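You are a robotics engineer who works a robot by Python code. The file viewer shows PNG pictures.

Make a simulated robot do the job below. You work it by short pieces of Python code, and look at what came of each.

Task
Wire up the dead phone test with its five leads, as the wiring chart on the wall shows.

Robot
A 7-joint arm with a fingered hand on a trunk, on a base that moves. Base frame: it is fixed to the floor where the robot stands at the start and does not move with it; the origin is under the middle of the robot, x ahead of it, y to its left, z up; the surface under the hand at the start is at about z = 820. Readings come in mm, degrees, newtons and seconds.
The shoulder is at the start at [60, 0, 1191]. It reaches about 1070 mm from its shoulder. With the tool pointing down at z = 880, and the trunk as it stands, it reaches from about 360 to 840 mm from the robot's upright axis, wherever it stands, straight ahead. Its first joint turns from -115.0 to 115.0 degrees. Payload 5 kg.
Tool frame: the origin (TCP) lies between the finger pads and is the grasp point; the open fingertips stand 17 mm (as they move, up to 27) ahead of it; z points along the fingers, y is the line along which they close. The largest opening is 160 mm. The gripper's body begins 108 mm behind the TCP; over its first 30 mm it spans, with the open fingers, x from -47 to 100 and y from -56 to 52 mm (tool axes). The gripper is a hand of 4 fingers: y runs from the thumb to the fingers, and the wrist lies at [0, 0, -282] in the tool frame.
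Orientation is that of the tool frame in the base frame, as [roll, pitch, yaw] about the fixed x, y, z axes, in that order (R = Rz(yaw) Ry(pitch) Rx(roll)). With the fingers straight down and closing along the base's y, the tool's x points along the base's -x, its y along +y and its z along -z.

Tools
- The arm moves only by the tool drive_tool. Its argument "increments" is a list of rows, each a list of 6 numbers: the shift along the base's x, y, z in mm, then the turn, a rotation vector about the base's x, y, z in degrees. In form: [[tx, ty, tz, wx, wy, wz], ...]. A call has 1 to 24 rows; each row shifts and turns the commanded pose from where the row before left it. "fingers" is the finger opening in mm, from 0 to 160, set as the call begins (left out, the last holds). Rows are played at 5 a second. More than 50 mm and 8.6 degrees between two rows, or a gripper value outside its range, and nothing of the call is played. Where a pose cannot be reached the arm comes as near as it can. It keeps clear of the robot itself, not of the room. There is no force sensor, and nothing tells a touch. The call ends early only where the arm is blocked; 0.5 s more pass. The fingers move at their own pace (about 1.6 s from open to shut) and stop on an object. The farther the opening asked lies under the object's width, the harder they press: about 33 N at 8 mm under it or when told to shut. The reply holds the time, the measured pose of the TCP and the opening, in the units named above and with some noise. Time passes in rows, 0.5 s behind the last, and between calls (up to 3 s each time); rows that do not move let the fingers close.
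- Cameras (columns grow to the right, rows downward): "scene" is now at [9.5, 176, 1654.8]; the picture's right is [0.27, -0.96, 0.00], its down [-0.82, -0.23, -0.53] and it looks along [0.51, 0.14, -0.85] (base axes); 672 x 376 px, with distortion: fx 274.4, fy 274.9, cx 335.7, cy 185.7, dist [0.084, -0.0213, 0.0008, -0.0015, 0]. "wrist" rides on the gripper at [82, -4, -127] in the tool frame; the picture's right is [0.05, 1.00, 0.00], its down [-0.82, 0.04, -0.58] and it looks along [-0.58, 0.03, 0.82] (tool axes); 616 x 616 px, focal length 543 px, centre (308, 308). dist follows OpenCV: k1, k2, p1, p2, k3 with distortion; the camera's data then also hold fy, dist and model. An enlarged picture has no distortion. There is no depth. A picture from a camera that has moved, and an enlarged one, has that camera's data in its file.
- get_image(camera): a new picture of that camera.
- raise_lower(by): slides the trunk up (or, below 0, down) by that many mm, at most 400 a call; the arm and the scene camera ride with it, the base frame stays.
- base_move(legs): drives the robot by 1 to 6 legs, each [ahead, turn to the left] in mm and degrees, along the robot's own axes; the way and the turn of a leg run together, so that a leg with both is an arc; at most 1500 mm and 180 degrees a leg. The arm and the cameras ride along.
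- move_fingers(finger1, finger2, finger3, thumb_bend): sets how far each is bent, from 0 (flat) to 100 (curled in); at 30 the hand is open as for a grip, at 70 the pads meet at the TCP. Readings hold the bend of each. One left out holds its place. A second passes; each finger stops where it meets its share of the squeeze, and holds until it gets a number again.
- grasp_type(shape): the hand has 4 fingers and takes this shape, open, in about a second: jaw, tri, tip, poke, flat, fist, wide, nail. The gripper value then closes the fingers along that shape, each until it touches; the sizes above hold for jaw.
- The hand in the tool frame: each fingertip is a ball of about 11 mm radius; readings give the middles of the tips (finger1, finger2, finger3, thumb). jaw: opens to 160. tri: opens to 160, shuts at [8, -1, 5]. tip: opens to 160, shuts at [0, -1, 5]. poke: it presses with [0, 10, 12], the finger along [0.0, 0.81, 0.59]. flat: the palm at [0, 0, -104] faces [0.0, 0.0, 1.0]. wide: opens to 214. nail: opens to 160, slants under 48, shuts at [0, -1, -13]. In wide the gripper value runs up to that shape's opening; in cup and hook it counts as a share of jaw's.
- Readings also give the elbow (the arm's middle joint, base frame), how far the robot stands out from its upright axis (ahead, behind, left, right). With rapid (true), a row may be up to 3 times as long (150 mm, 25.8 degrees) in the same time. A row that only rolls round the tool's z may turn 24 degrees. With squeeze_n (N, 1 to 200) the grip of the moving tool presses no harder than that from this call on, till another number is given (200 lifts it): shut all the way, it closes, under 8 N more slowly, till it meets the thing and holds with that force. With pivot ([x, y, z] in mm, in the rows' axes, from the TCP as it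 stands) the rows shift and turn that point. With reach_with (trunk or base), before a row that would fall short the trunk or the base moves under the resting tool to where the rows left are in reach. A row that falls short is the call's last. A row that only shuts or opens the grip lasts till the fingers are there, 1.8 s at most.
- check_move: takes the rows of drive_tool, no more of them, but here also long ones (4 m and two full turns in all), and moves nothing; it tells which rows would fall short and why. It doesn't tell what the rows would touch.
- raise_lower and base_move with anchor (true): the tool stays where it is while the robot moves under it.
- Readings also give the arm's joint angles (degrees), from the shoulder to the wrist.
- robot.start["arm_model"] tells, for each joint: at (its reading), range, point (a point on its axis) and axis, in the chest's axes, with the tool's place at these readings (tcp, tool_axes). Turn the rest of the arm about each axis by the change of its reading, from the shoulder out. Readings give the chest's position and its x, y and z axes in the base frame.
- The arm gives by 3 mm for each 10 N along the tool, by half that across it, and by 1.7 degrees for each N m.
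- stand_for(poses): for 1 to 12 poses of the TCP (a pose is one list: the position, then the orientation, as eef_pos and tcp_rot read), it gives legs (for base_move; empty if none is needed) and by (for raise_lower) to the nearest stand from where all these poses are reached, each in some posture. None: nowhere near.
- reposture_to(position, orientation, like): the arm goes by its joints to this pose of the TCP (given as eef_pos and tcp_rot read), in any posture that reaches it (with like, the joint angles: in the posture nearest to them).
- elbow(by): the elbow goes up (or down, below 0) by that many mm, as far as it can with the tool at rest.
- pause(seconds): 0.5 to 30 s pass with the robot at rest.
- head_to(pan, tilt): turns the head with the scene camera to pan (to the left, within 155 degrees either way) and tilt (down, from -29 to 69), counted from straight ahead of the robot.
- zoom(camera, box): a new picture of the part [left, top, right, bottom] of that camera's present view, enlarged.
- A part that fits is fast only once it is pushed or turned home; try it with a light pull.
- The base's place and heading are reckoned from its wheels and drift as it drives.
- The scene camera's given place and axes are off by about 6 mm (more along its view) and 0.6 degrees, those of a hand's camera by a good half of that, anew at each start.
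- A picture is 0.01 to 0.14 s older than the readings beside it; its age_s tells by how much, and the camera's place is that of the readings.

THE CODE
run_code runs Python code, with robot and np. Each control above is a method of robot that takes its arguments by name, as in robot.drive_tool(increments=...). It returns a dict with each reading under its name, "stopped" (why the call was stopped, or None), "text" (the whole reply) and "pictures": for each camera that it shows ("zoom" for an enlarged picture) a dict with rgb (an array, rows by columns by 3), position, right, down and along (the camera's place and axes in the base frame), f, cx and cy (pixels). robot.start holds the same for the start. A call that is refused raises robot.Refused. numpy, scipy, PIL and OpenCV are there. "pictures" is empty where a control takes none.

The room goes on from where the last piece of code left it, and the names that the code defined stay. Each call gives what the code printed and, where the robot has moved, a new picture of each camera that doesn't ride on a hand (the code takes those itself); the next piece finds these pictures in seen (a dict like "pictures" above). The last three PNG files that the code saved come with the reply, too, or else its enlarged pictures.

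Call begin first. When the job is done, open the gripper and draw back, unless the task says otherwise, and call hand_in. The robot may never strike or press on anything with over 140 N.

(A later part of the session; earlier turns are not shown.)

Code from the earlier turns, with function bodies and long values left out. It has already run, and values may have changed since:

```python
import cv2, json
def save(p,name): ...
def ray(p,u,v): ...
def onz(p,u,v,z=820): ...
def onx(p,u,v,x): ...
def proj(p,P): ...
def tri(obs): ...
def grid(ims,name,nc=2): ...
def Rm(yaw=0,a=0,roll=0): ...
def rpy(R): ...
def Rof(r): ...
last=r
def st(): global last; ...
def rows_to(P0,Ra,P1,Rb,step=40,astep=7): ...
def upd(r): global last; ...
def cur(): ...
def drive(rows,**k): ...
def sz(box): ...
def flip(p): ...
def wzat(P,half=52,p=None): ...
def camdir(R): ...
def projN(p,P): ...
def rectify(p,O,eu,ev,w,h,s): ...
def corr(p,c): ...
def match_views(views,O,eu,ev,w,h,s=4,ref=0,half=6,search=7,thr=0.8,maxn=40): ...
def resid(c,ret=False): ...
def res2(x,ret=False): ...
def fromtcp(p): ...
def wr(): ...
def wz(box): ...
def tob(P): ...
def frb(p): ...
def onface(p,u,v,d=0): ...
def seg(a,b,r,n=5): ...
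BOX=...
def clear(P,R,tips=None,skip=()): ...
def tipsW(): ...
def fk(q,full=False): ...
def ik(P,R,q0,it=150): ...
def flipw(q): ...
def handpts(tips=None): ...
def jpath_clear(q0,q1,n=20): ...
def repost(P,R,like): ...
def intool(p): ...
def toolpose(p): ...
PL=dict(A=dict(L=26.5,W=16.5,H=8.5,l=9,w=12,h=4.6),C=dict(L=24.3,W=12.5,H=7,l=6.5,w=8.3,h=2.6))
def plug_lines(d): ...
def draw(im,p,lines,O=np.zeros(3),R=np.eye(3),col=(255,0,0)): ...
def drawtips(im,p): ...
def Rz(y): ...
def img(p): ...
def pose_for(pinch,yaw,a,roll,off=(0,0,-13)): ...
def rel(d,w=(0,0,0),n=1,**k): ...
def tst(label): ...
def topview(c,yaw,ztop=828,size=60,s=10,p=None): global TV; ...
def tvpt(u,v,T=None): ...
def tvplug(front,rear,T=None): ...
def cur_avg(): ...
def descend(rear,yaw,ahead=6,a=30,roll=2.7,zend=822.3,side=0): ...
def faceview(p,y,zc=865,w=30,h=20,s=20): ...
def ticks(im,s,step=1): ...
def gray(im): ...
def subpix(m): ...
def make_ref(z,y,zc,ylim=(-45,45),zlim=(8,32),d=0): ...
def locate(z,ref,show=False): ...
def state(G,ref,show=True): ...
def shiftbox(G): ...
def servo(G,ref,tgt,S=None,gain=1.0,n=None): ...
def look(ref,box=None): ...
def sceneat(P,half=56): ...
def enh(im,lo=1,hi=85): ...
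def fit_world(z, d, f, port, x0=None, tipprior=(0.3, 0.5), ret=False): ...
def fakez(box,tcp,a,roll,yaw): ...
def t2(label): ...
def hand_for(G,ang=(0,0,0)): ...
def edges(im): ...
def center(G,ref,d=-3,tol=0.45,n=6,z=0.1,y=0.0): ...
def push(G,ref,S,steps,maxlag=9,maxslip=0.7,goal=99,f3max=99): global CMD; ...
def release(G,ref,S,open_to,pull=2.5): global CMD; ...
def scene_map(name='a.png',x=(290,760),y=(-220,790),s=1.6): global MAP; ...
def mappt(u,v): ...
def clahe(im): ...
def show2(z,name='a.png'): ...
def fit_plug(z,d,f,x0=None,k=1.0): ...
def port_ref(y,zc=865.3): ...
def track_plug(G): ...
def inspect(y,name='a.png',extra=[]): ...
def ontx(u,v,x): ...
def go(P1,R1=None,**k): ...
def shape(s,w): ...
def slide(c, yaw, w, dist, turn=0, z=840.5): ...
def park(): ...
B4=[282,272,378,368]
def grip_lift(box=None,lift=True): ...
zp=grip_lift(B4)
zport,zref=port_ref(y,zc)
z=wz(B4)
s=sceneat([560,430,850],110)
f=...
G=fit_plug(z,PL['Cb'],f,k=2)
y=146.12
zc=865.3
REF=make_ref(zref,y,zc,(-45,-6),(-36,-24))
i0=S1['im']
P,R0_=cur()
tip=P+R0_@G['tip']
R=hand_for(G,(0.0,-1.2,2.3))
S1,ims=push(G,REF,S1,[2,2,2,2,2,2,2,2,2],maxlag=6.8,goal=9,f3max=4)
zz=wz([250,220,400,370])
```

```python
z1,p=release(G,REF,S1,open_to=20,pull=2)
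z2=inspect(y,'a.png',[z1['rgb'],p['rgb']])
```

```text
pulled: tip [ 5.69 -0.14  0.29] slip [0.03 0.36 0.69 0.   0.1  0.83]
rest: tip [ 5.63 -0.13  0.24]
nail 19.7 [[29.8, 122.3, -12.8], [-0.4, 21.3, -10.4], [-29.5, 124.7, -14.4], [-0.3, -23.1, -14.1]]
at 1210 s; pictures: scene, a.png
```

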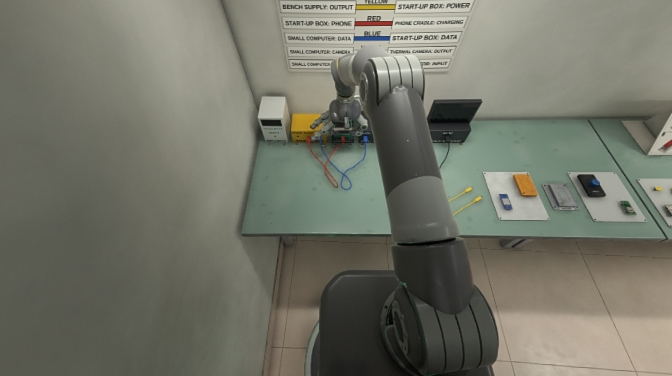

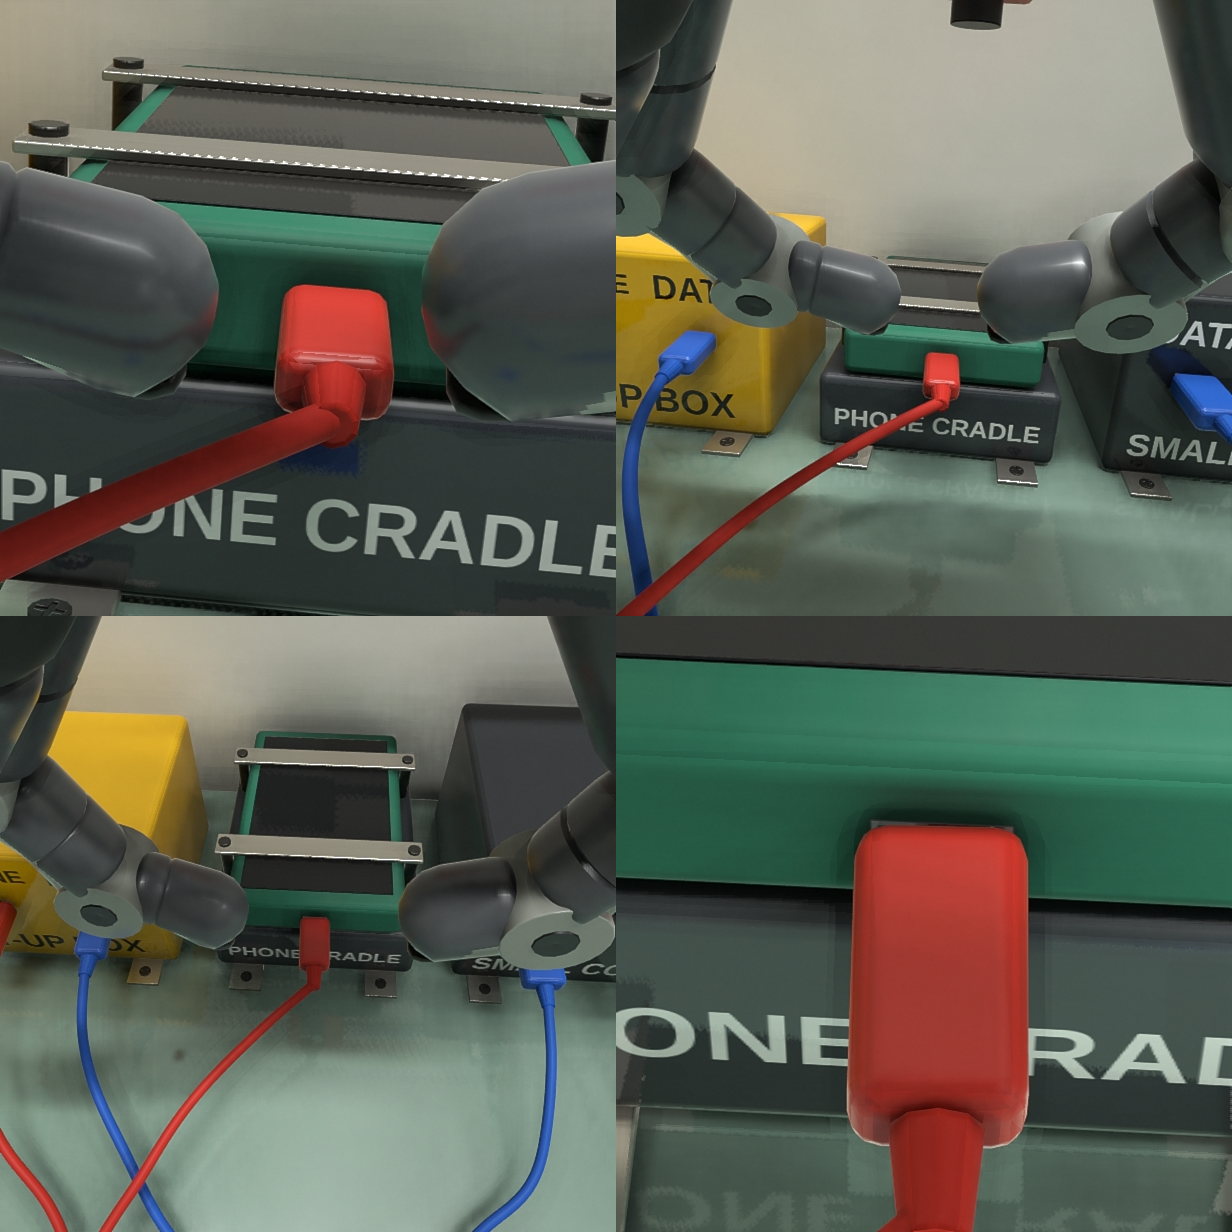

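```python
go(frb([-120,200,990]),Rm(10,15,0)); VS=[]
go(frb([-110,290,1000]),Rm(30,35,0)); VS.append(wr())
go(frb([-130,375,1000]),Rm(10,35,0)); VS.append(wr())
go(frb([-80,370,880]),Rm(25,30,2),fingers=60); VS.append(wr()); zsup=wzat(frb([0,437,865]),60,VS[-1]); zpow=wzat(frb([0,340,865]),60,VS[-1])
print(last['joint angles'],last['elbow'])
grid([v['rgb'] for v in VS]+[np.vstack([cv2.resize(ticks(faceview(zsup,437,865),20),(462,308)),cv2.resize(ticks(faceview(zpow,340,865),20),(462,308))])],'a.png',2)
```

```text
go: off by 4.1 0.2 [ 598.3  620.2 1000.1] [-50.8, 49.4, -22.0, 98.0, 2.6, 4.0, -64.9]
[-24.5, 64.0, 3.1, 82.5, -12.5, 3.6, -80.0] [297.8, 429.8, 1428.1]
at 1215 s; pictures: scene, a.png
```

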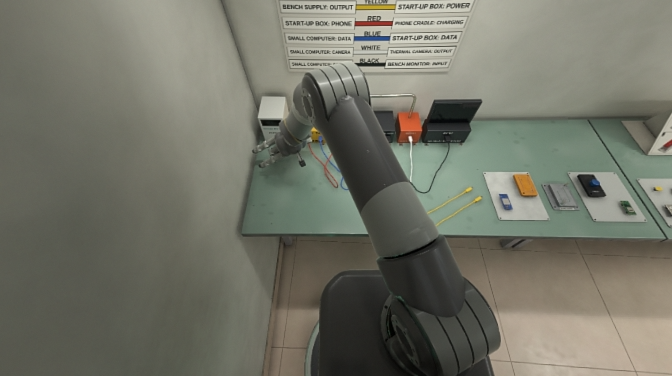

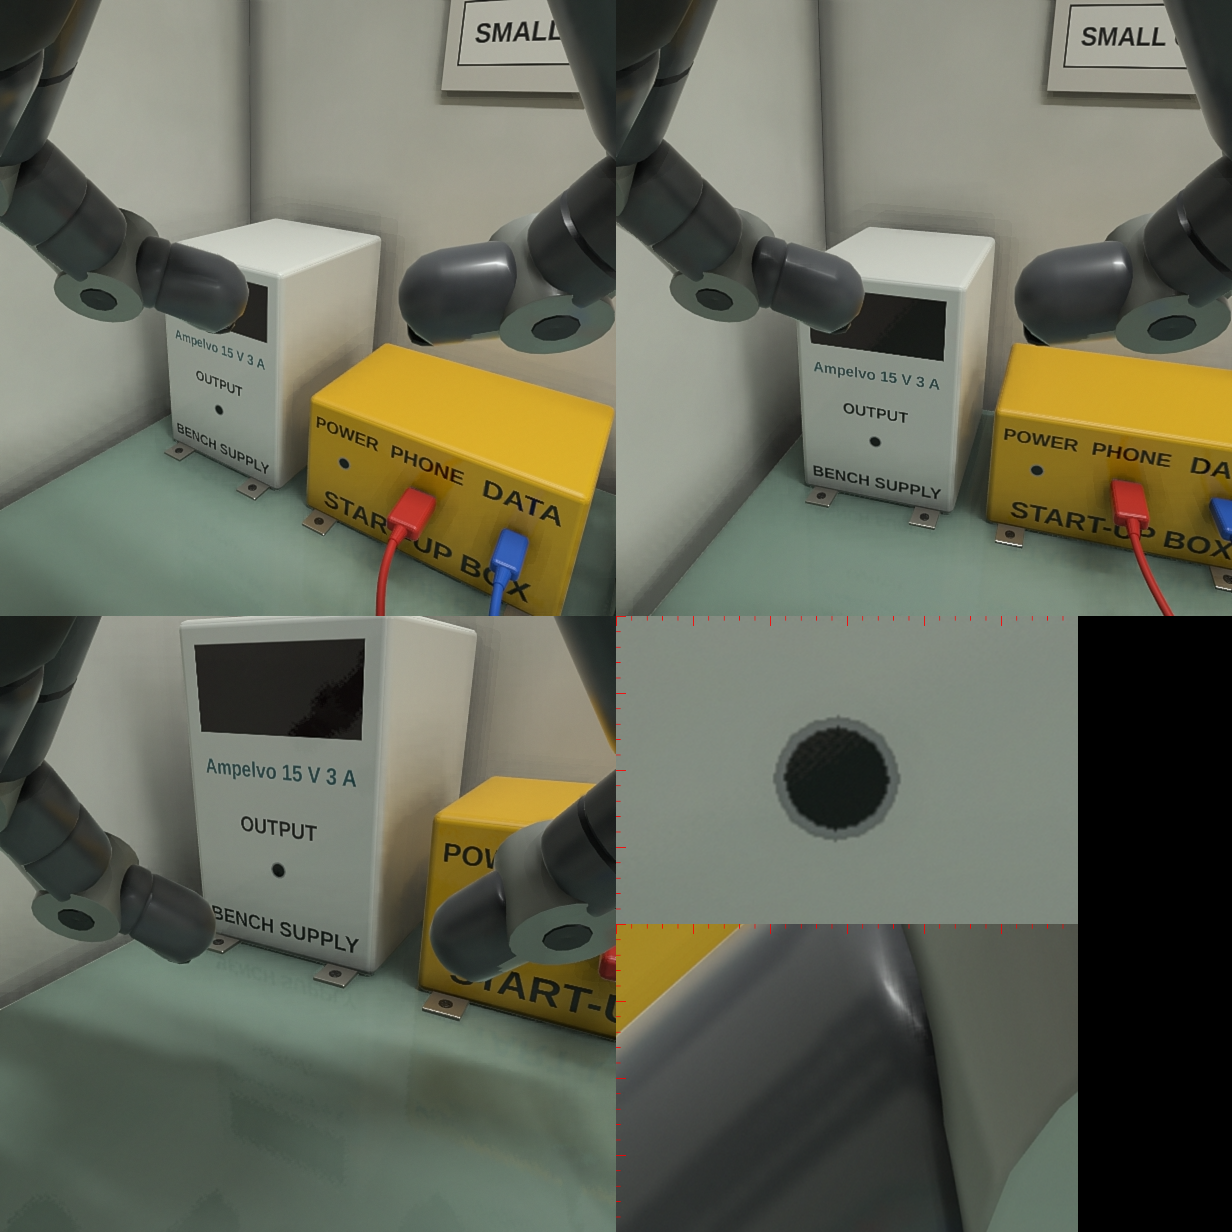

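```python
A=[];b=[]
for v,pts in ((VS[0],[(250,20),(250,200)]),(VS[1],[(202,20),(210,220)])):
    for u in pts:
        o,dd=ray(v,*u); n=np.array([-dd[1],dd[0]]); n/=np.linalg.norm(n); A.append(n); b.append(n@o[:2])
x=np.linalg.lstsq(np.array(A),np.array(b),rcond=None)[0]; print('corner',tob(np.r_[x,900]))
go(frb([-140,330,980]),Rm(10,10,0),fingers=23)
go([470,200,1040],Rm(-30,0)); print(last['joint angles'])
c=np.array([468,-91.]); yw=-60
Q=c+(Rz(yw)@[25,0,0])[:2]
go([Q[0],Q[1],1000],Rm(yw,0)); go([Q[0],Q[1],895],Rm(yw,0)); print(last['joint angles'],last['elbow'])
p=wr(); im2=topview([426,-115],yw,829,60,10,p); TV2=TV; im=topview(c,yw,829,60,10,p); grid([im,im2,p['rgb']],'a.png',3)
```

```text
corner [146.84 530.46 900.  ]
[0.2, 32.1, -10.1, 109.2, -3.0, 46.0, -89.0]
[27.0, 63.0, -14.7, 75.7, 5.4, 50.9, -92.2] [276.7, 105.0, 1435.6]
at 1222 s; pictures: scene, a.png
```

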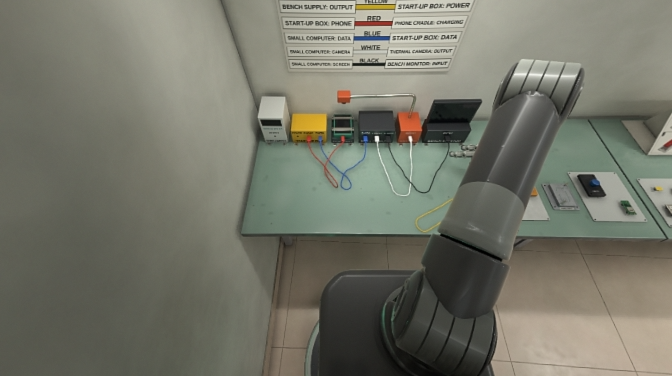

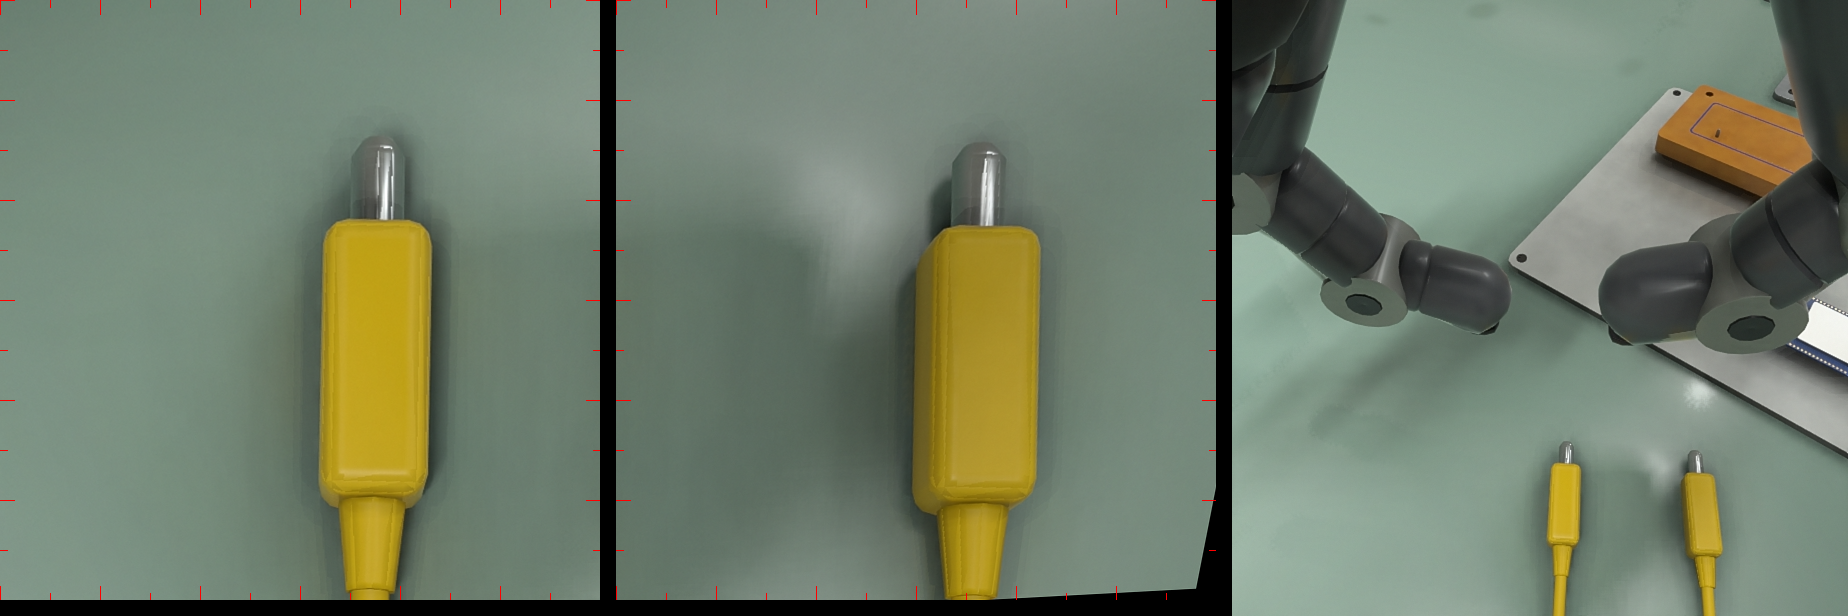

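```python
BOX['left']=([-2000,527,0],[300,900,2000])
rear,yaw=tvplug((371,226),(367,497),TV2); rear1,yaw1=tvplug((378,219),(373,492))
go([450,-80,1040],Rm(-60,0))
repost([440,-60,1050],Rm(-60,0),[10,52,-45,85,-115,-70,110])
Q=rear+Rz(yaw)@[12,2,0]; go([Q[0],Q[1],880],Rm(yaw,0),fingers=17); print(last['joint angles'],last['elbow'])
descend(rear,yaw,ahead=12,a=0,roll=0,zend=826,side=2.5)
p=wr(); grid([p['rgb'],wz([230,240,410,420])['rgb']],'a.png',2)
```

```text
rear [ 410.35 -101.29  829.  ] yaw -60.8 len 27.1
rear [452.08 -78.02 829.  ] yaw -61.0 len 27.3
aim [   2.   49.  -47.   94. -120.  -66.  103.] 0.0
[1.2, 49.8, -48.3, 93.8, -118.8, -66.5, 102.5] [271.8, 243.9, 1527.0] [440.6, -60.3, 1049.7] [179.9, 0.0, 120.3]
[12.0, 67.5, -40.7, 87.5, -110.1, -54.8, 89.5] [317.1, 175.7, 1416.4]
cam [ 418.88 -110.59  834.09] tcp [ 418.2 -109.4  833.9]
down [ 416.6 -109.2  825.9] rot err [0.2  0.4  0.04] [841.65 837.36 841.13 839.63] [14.4, 72.7, -37.2, 84.3, -109.2, -51.0, 87.3]
at 1235 s; pictures: scene, a.png
```

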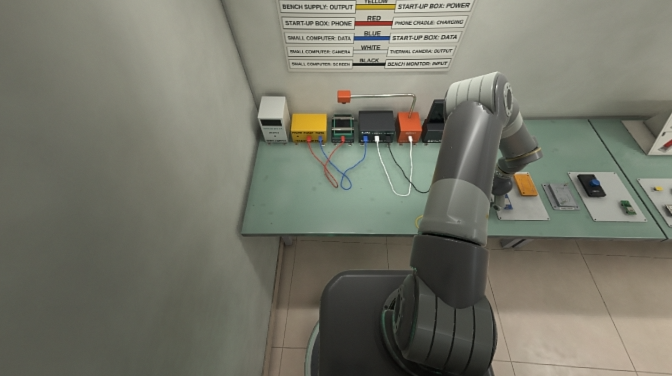

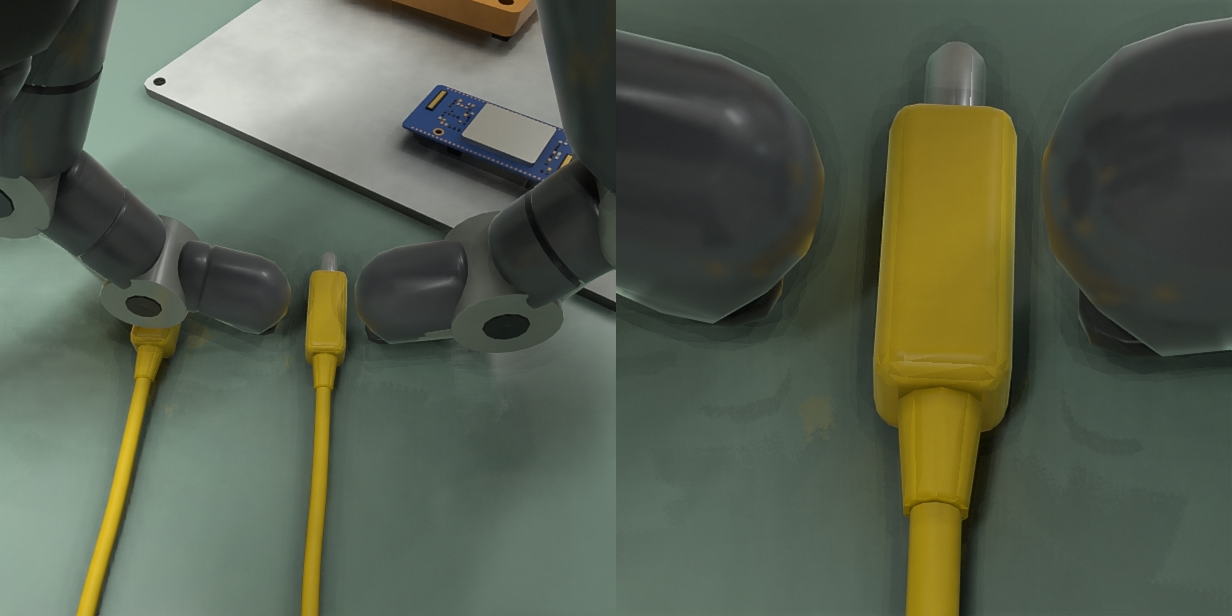

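```python
rel(Rz(yaw)@[2,-1,-4.2],n=3); print(cur()[0])
B5=[265,235,385,355]
zp=grip_lift(B5); G={'z':zp}
```

```text
[ 418.6 -110.9  823.3]
6N 4.4 [ 419.3 -111.7  825.4]
full 1.8 [ 419.2 -111.5  825.4]
[[29.5, 125.9, -15.8], [-0.1, 12.2, -10.9], [-30.8, 124.8, -15.3], [-0.4, -14.7, -14.6]] [ 417.5 -113.1  858.4]
at 1246 s; pictures: scene, a.png
```

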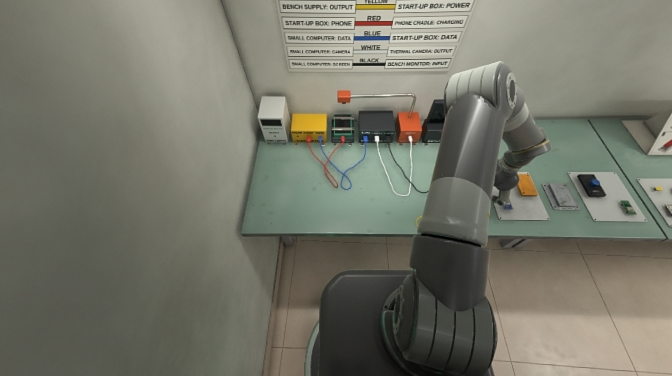

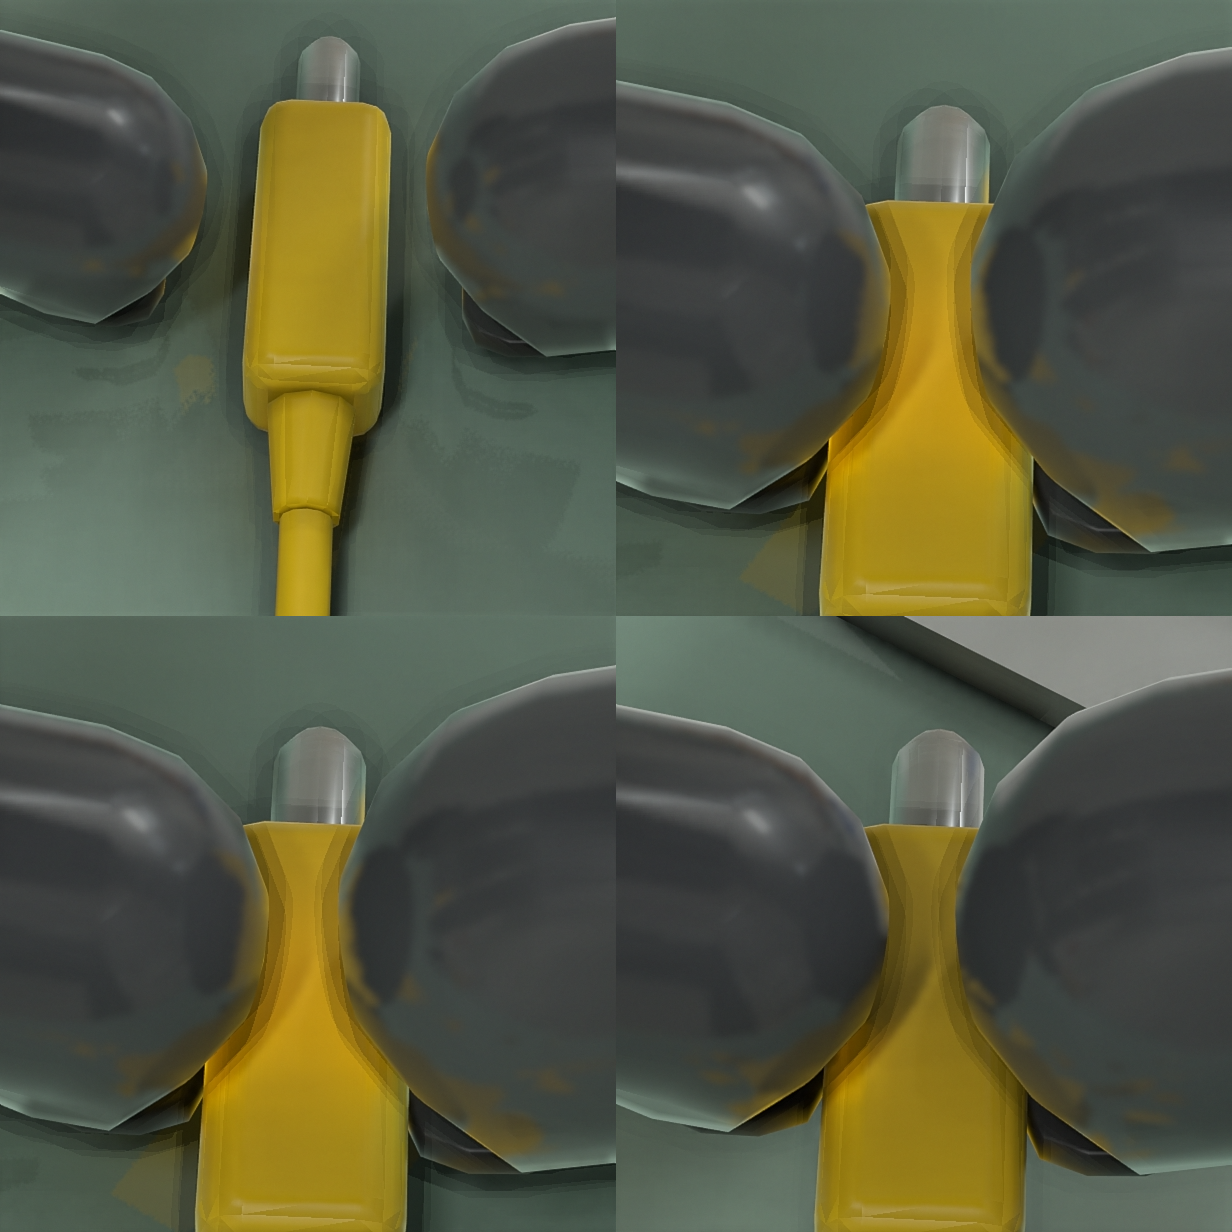

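```python
ims=[]
go([405,-40,1000],Rm(-30,0),step=25,astep=6)
go([390,100,1110],Rm(20,0),step=25,astep=7); ims.append(sceneat([400,100,830],130)['rgb']); i0=wz(B5)['rgb']; print(last['joint angles'])
go([385,280,1090],Rm(70,0),step=22,astep=7); ims.append(sceneat([400,100,830],130)['rgb']); i1=wz(B5)['rgb']; print(last['joint angles'])
grid(ims,'a.png',2); grid([i0,i1],'b.png')
```

```text
[-18.0, 26.4, -47.1, 116.7, -139.4, -55.7, 39.7]
[-31.3, 19.5, -34.2, 124.9, -150.6, -46.8, 16.3]
at 1252 s; pictures: scene, a.png, b.png
```

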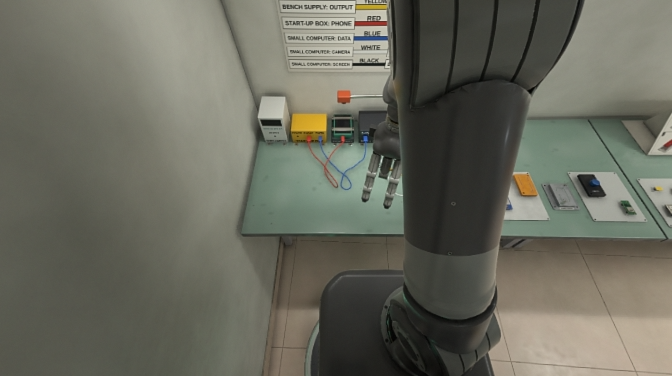

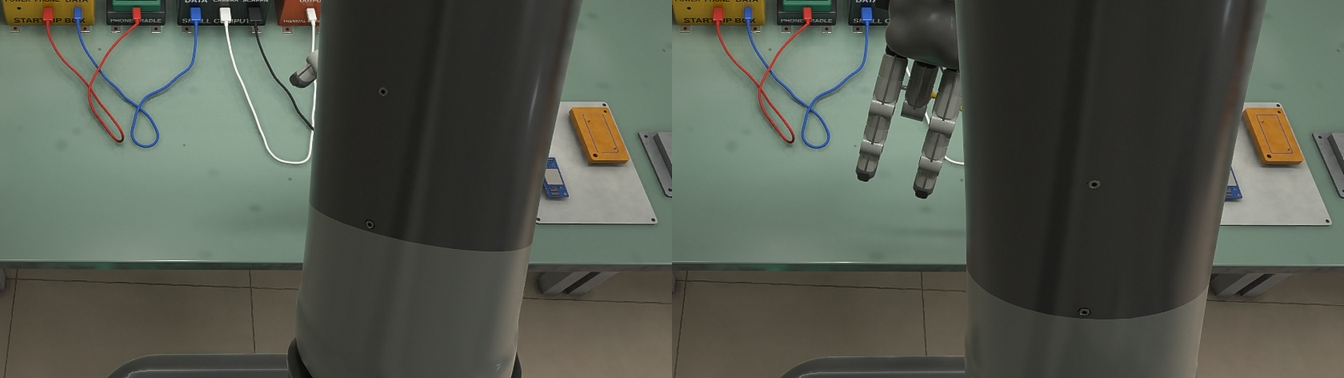

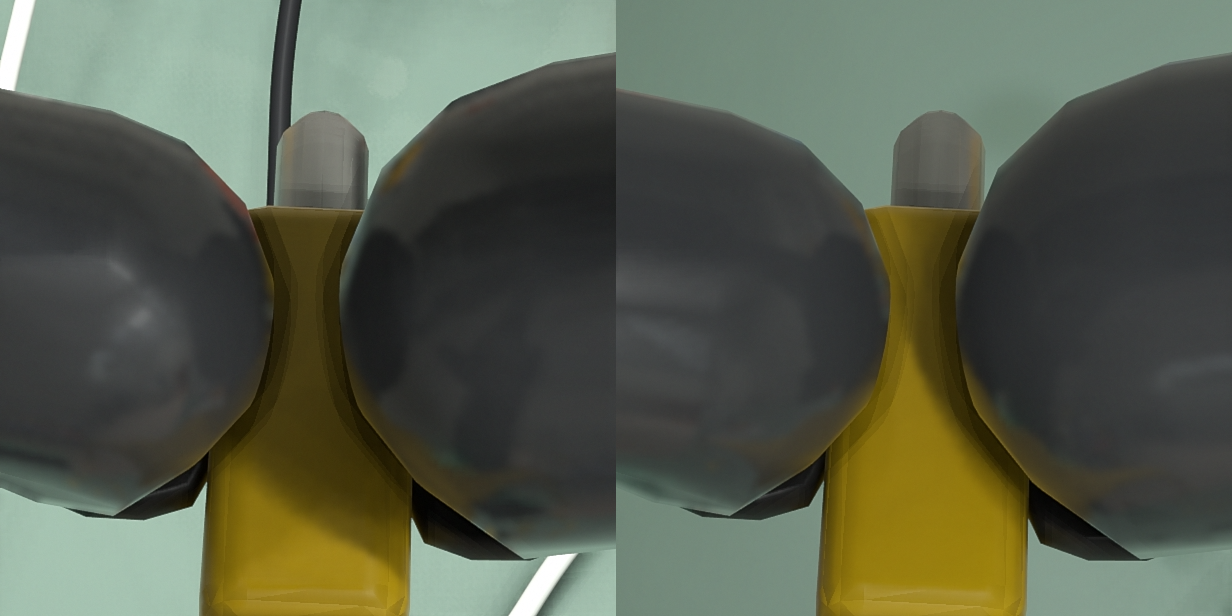

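```python
ims=[]
go([380,480,1020],Rm(95,0),step=22,astep=7); ims.append(sceneat([400,150,830],130)['rgb'])
go([376,610,900],Rm(103,0),step=20,astep=7); ims.append(sceneat([400,200,830],130)['rgb']); print(last['joint angles'],last['elbow'])
go([372,675,834],Rm(105,0),step=15,skip=('table',)); ims.append(sceneat([400,250,830],130)['rgb']); print(cur()[0],last['joint angles'],last['elbow'])
grid(ims+[cv2.resize(wr()['rgb'],(376,376))],'a.png',2)
```

```text
[-55.2, 51.4, -19.2, 104.1, -140.8, -34.9, 10.8] [163.8, 540.4, 1505.5]
[373.3 675.1 835.5] [-57.3, 61.8, -16.6, 93.6, -139.8, -33.4, 13.2] [171.3, 575.1, 1444.2]
at 1259 s; pictures: scene, a.png
```

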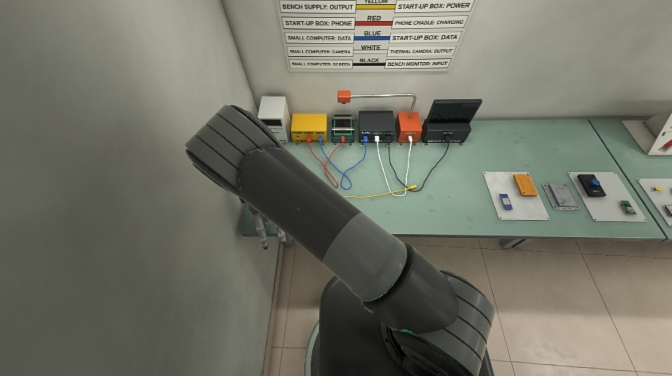

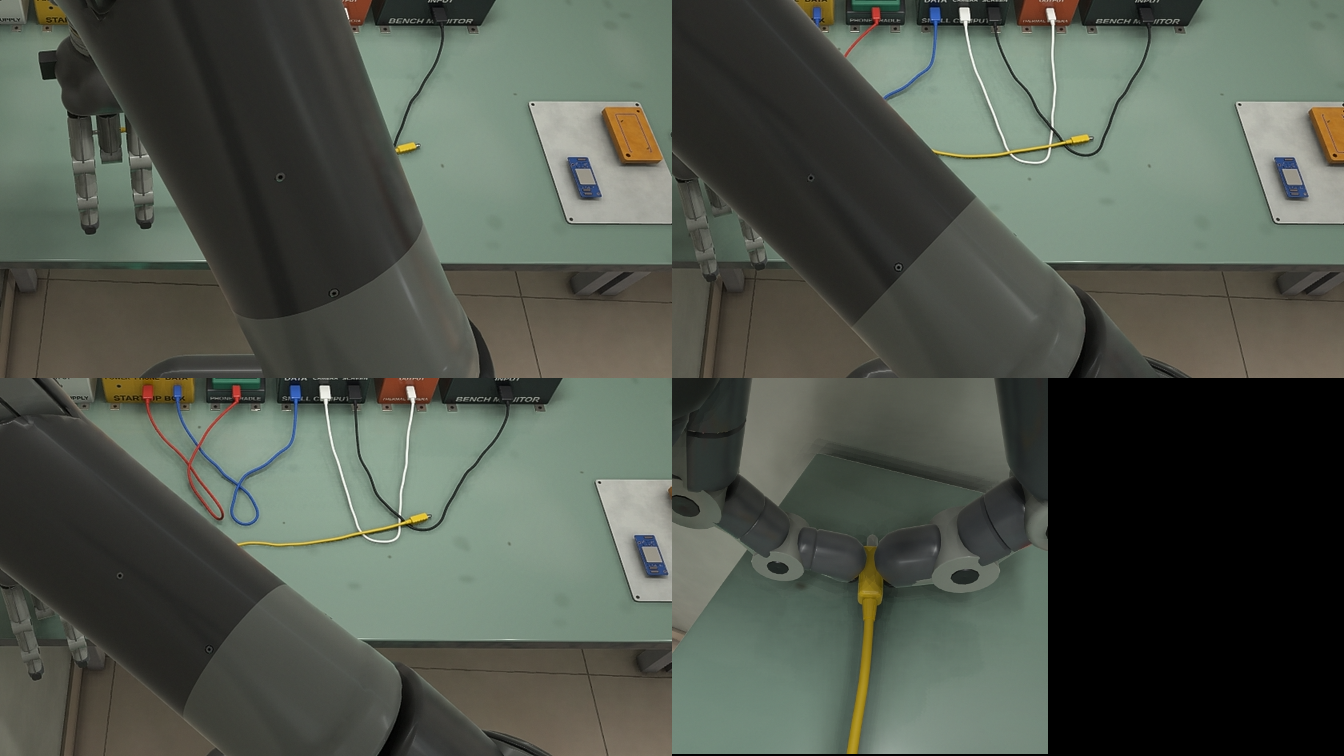

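```python
ims=[]
go([390,600,950],Rm(95,0),step=25,astep=7)
go([430,380,1200],Rm(70,15),step=25,astep=7)
go([455,190,1370],Rm(50,35),step=20,astep=6); ims.append(sceneat([470,100,850],110)['rgb']); print(last['joint angles'],last['elbow'])
go([455,150,1490],Rm(50,45),step=12,astep=6); upd(robot.pause(seconds=1)); ims.append(sceneat([470,100,850],110)['rgb']); print(last['joint angles'],last['elbow'])
grid(ims,'a.png',2); grid([wz(B5)['rgb'],wr()['rgb']],'b.png')
```

```text
[-18.4, 4.1, -48.7, 104.2, -115.2, -85.5, 21.0] [20.4, 270.7, 1679.9]
[-8.5, 6.5, -50.0, 89.5, -95.2, -108.3, 30.4] [35.1, 262.9, 1674.0]
at 1272 s; pictures: scene, a.png, b.png
```

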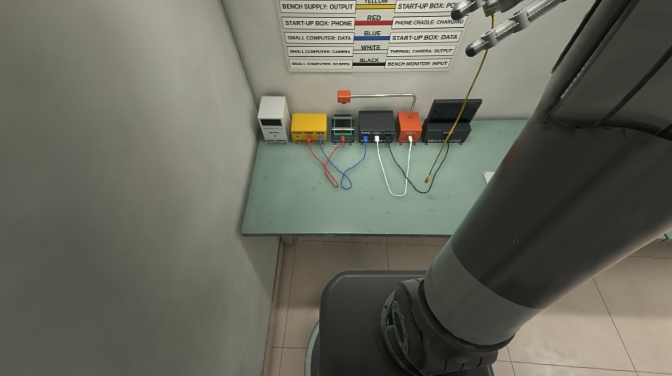

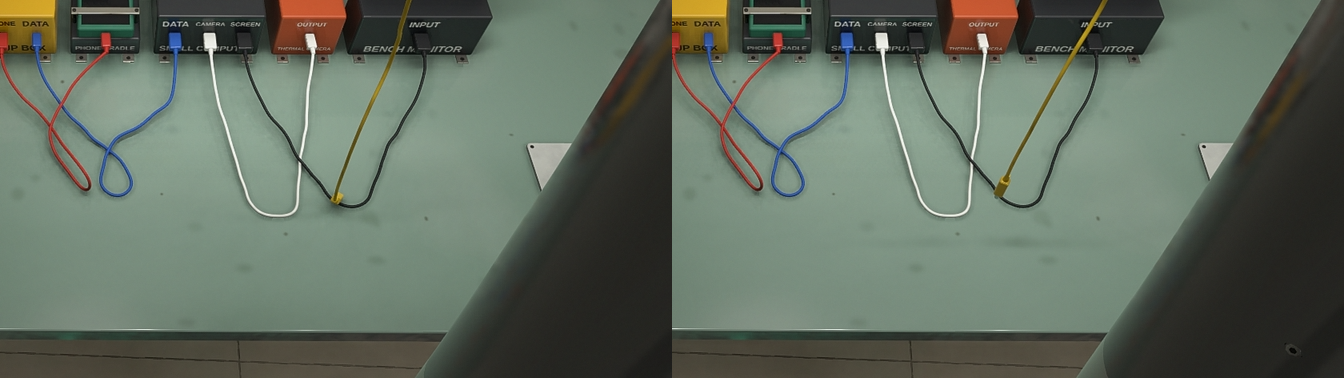

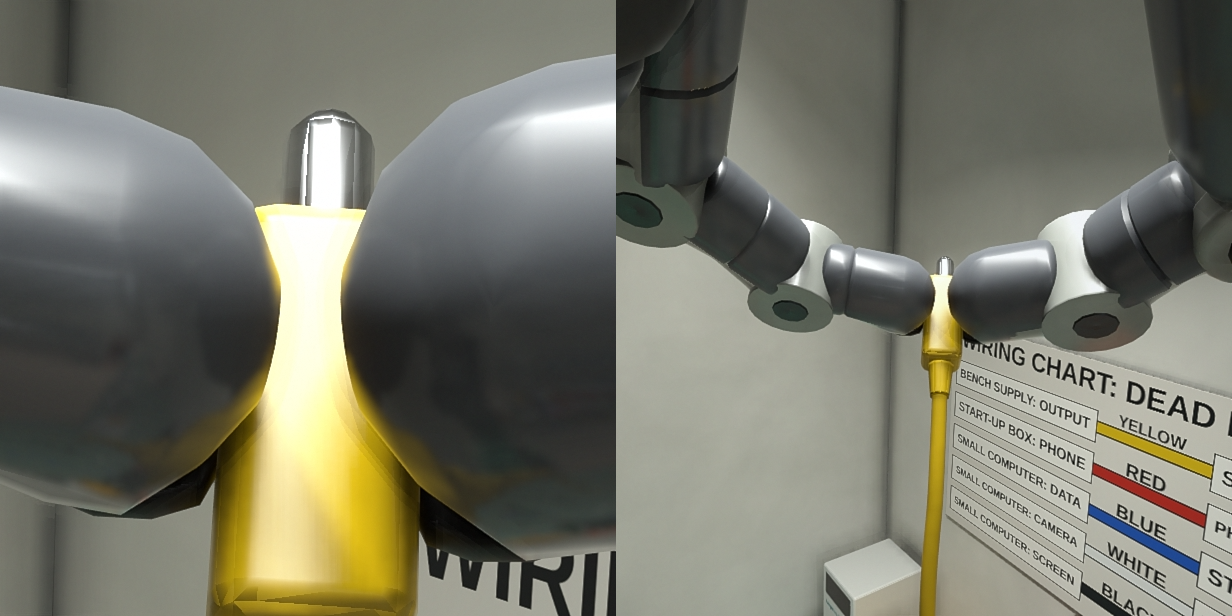

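```python
ims=[]
go([390,95,1485],Rm(50,45),step=10,astep=6); upd(robot.pause(seconds=1.5)); ims.append(sceneat([400,150,850],130)['rgb'])
go([385,130,1410],Rm(55,40),step=10,astep=6); ims.append(sceneat([400,150,850],130)['rgb'])
go([380,330,1300],Rm(70,25),step=18,astep=6); ims.append(sceneat([400,150,850],130)['rgb'])
go([378,530,1100],Rm(92,5),step=22,astep=7); ims.append(sceneat([400,150,850],130)['rgb'])
go([375,630,920],Rm(103,0),step=22,astep=7)
go([372,675,834],Rm(105,0),step=15,skip=('table',)); ims.append(sceneat([400,150,850],130)['rgb']); print(cur()[0],last['joint angles'],last['elbow'])
grid(ims+[cv2.resize(wr()['rgb'],(376,376))],'a.png',2)
```

```text
[374.  675.7 833.2] [-57.4, 62.4, -16.7, 92.6, -140.1, -34.3, 14.3] [172.5, 577.4, 1442.8]
at 1292 s; pictures: scene, a.png
```

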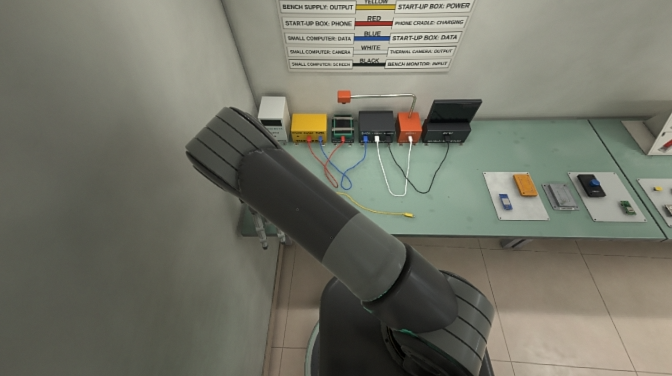

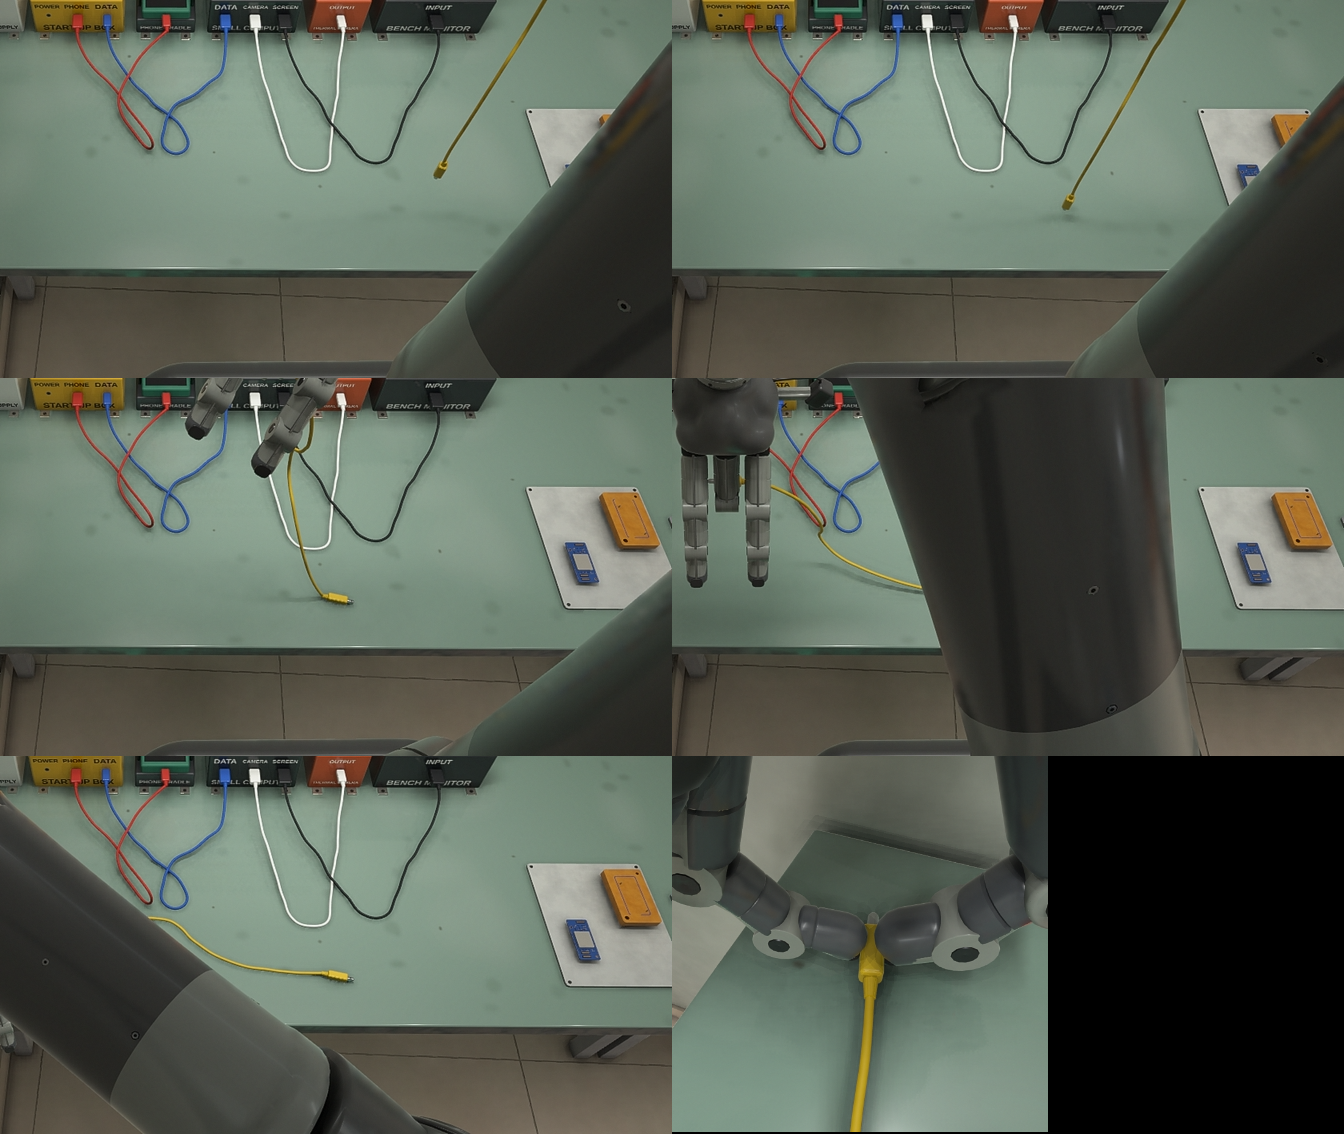

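```python
yaw=105
rel([0,0,-7.5],n=3); drive([[0]*6]*3,fingers=20,squeeze_n=200); i0=wz([230,240,410,420])['rgb']
rel([0,0,28],n=3); c=np.array([374,676.]); Q=c+(Rz(yaw)@[25,0,0])[:2]
go([Q[0],Q[1],882],Rm(yaw,0)); p=wr(); im=topview(c,yaw,830.5,60,10,p); grid([im,p['rgb'],i0],'a.png',3)
```

```text
at 1297 s; pictures: scene, a.png
```

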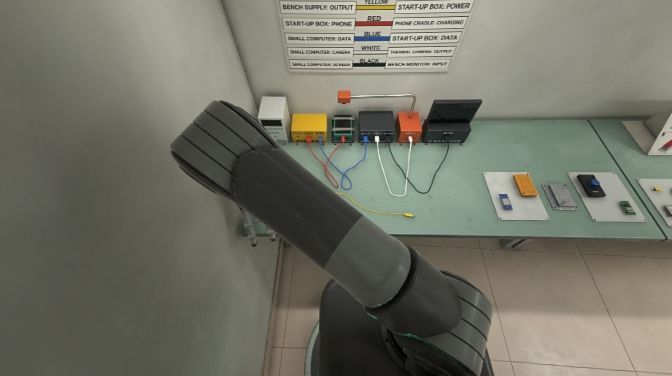

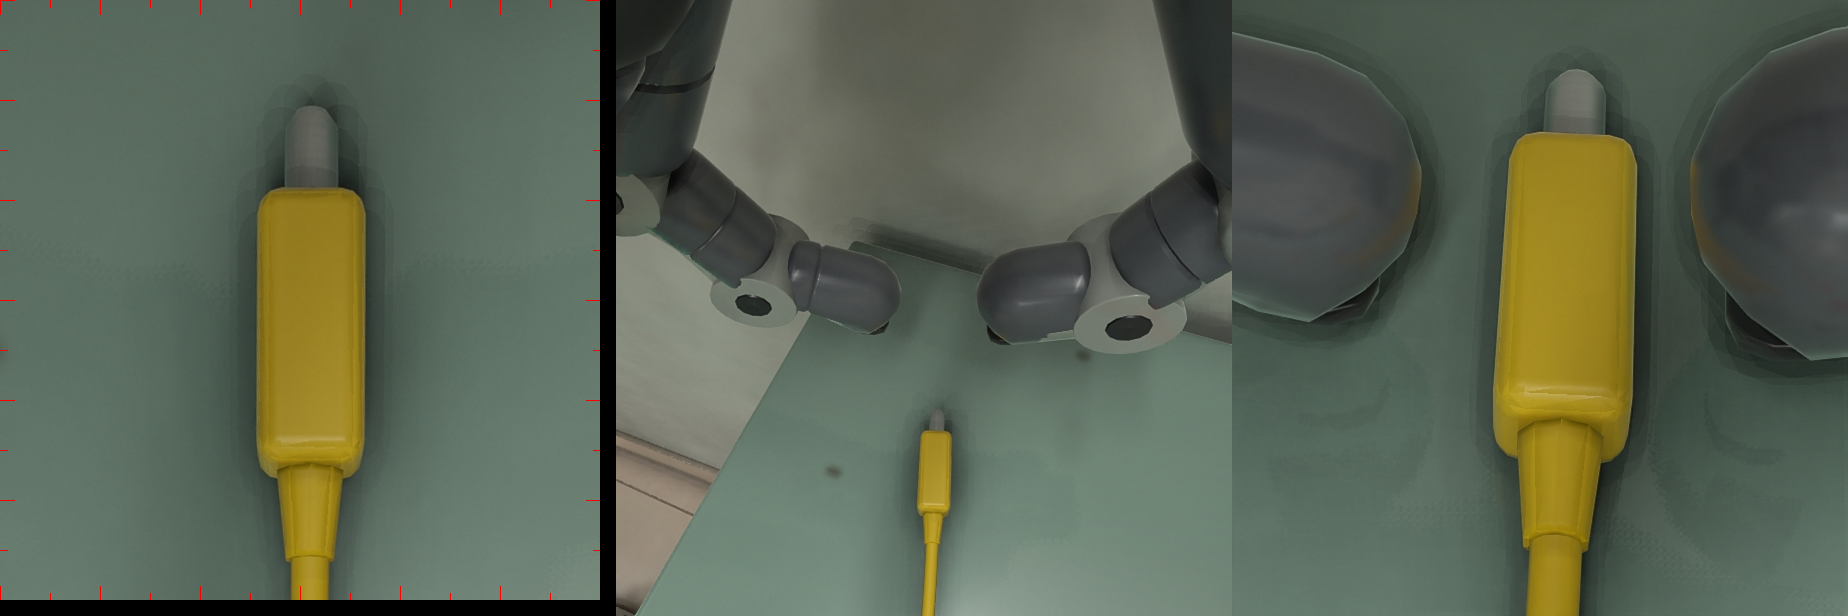

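```python
rear,yaw=tvplug((311,187),(311,458))
descend(rear,yaw,ahead=8,a=35,roll=-1.0,zend=827,side=2)
p=wr(); zt=wz([230,240,410,420]); grid([p['rgb'],zt['rgb']],'a.png',2)
```

```text
rear [379.15 661.02 830.5 ] yaw 105.0 len 27.1
cam [375.07 667.96 832.97] tcp [376.7 668.2 833.8]
down [377.8 667.7 824.9] rot err [ 0.02 -0.21  0.11] [817.7  834.13 852.56 836.95] [-7.7, 68.3, 23.5, 100.3, -126.1, -20.8, -41.8]
at 1301 s; pictures: scene, a.png
```

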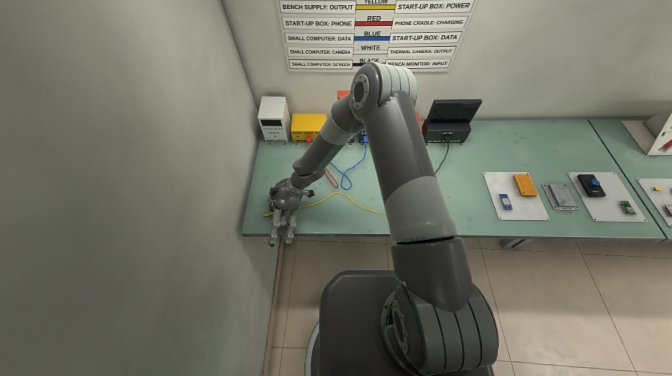

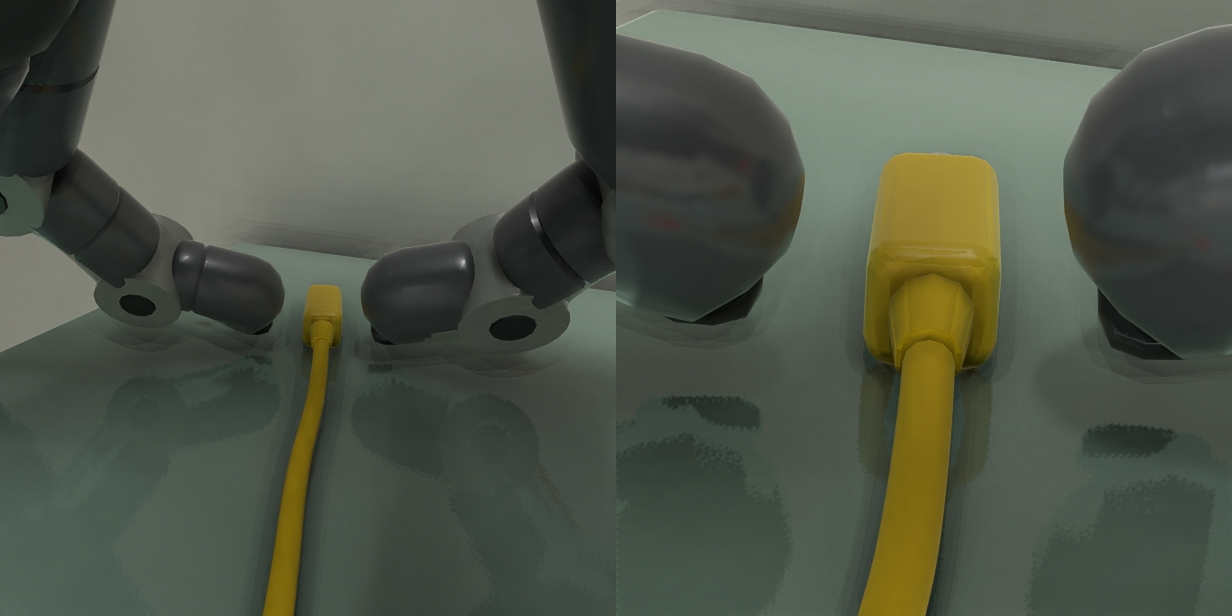

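```python
rel(Rz(yaw)@[1.5,0,-3.5],n=3); print(cur()[0]); zt=wz(B4)
zp=grip_lift(B4); show2(zp,'b.png')
```

```text
[377.8 668.8 823.3]
6N 5.9 [375.3 669.6 825. ]
full 3.4 [375.3 669.6 825.1]
[[29.3, 125.9, -16.1], [-0.1, 11.7, -11.9], [-30.3, 121.2, -11.9], [0.1, -14.9, -13.7]] [376.  669.5 859. ]
at 1311 s; pictures: scene, a.png, b.png
```

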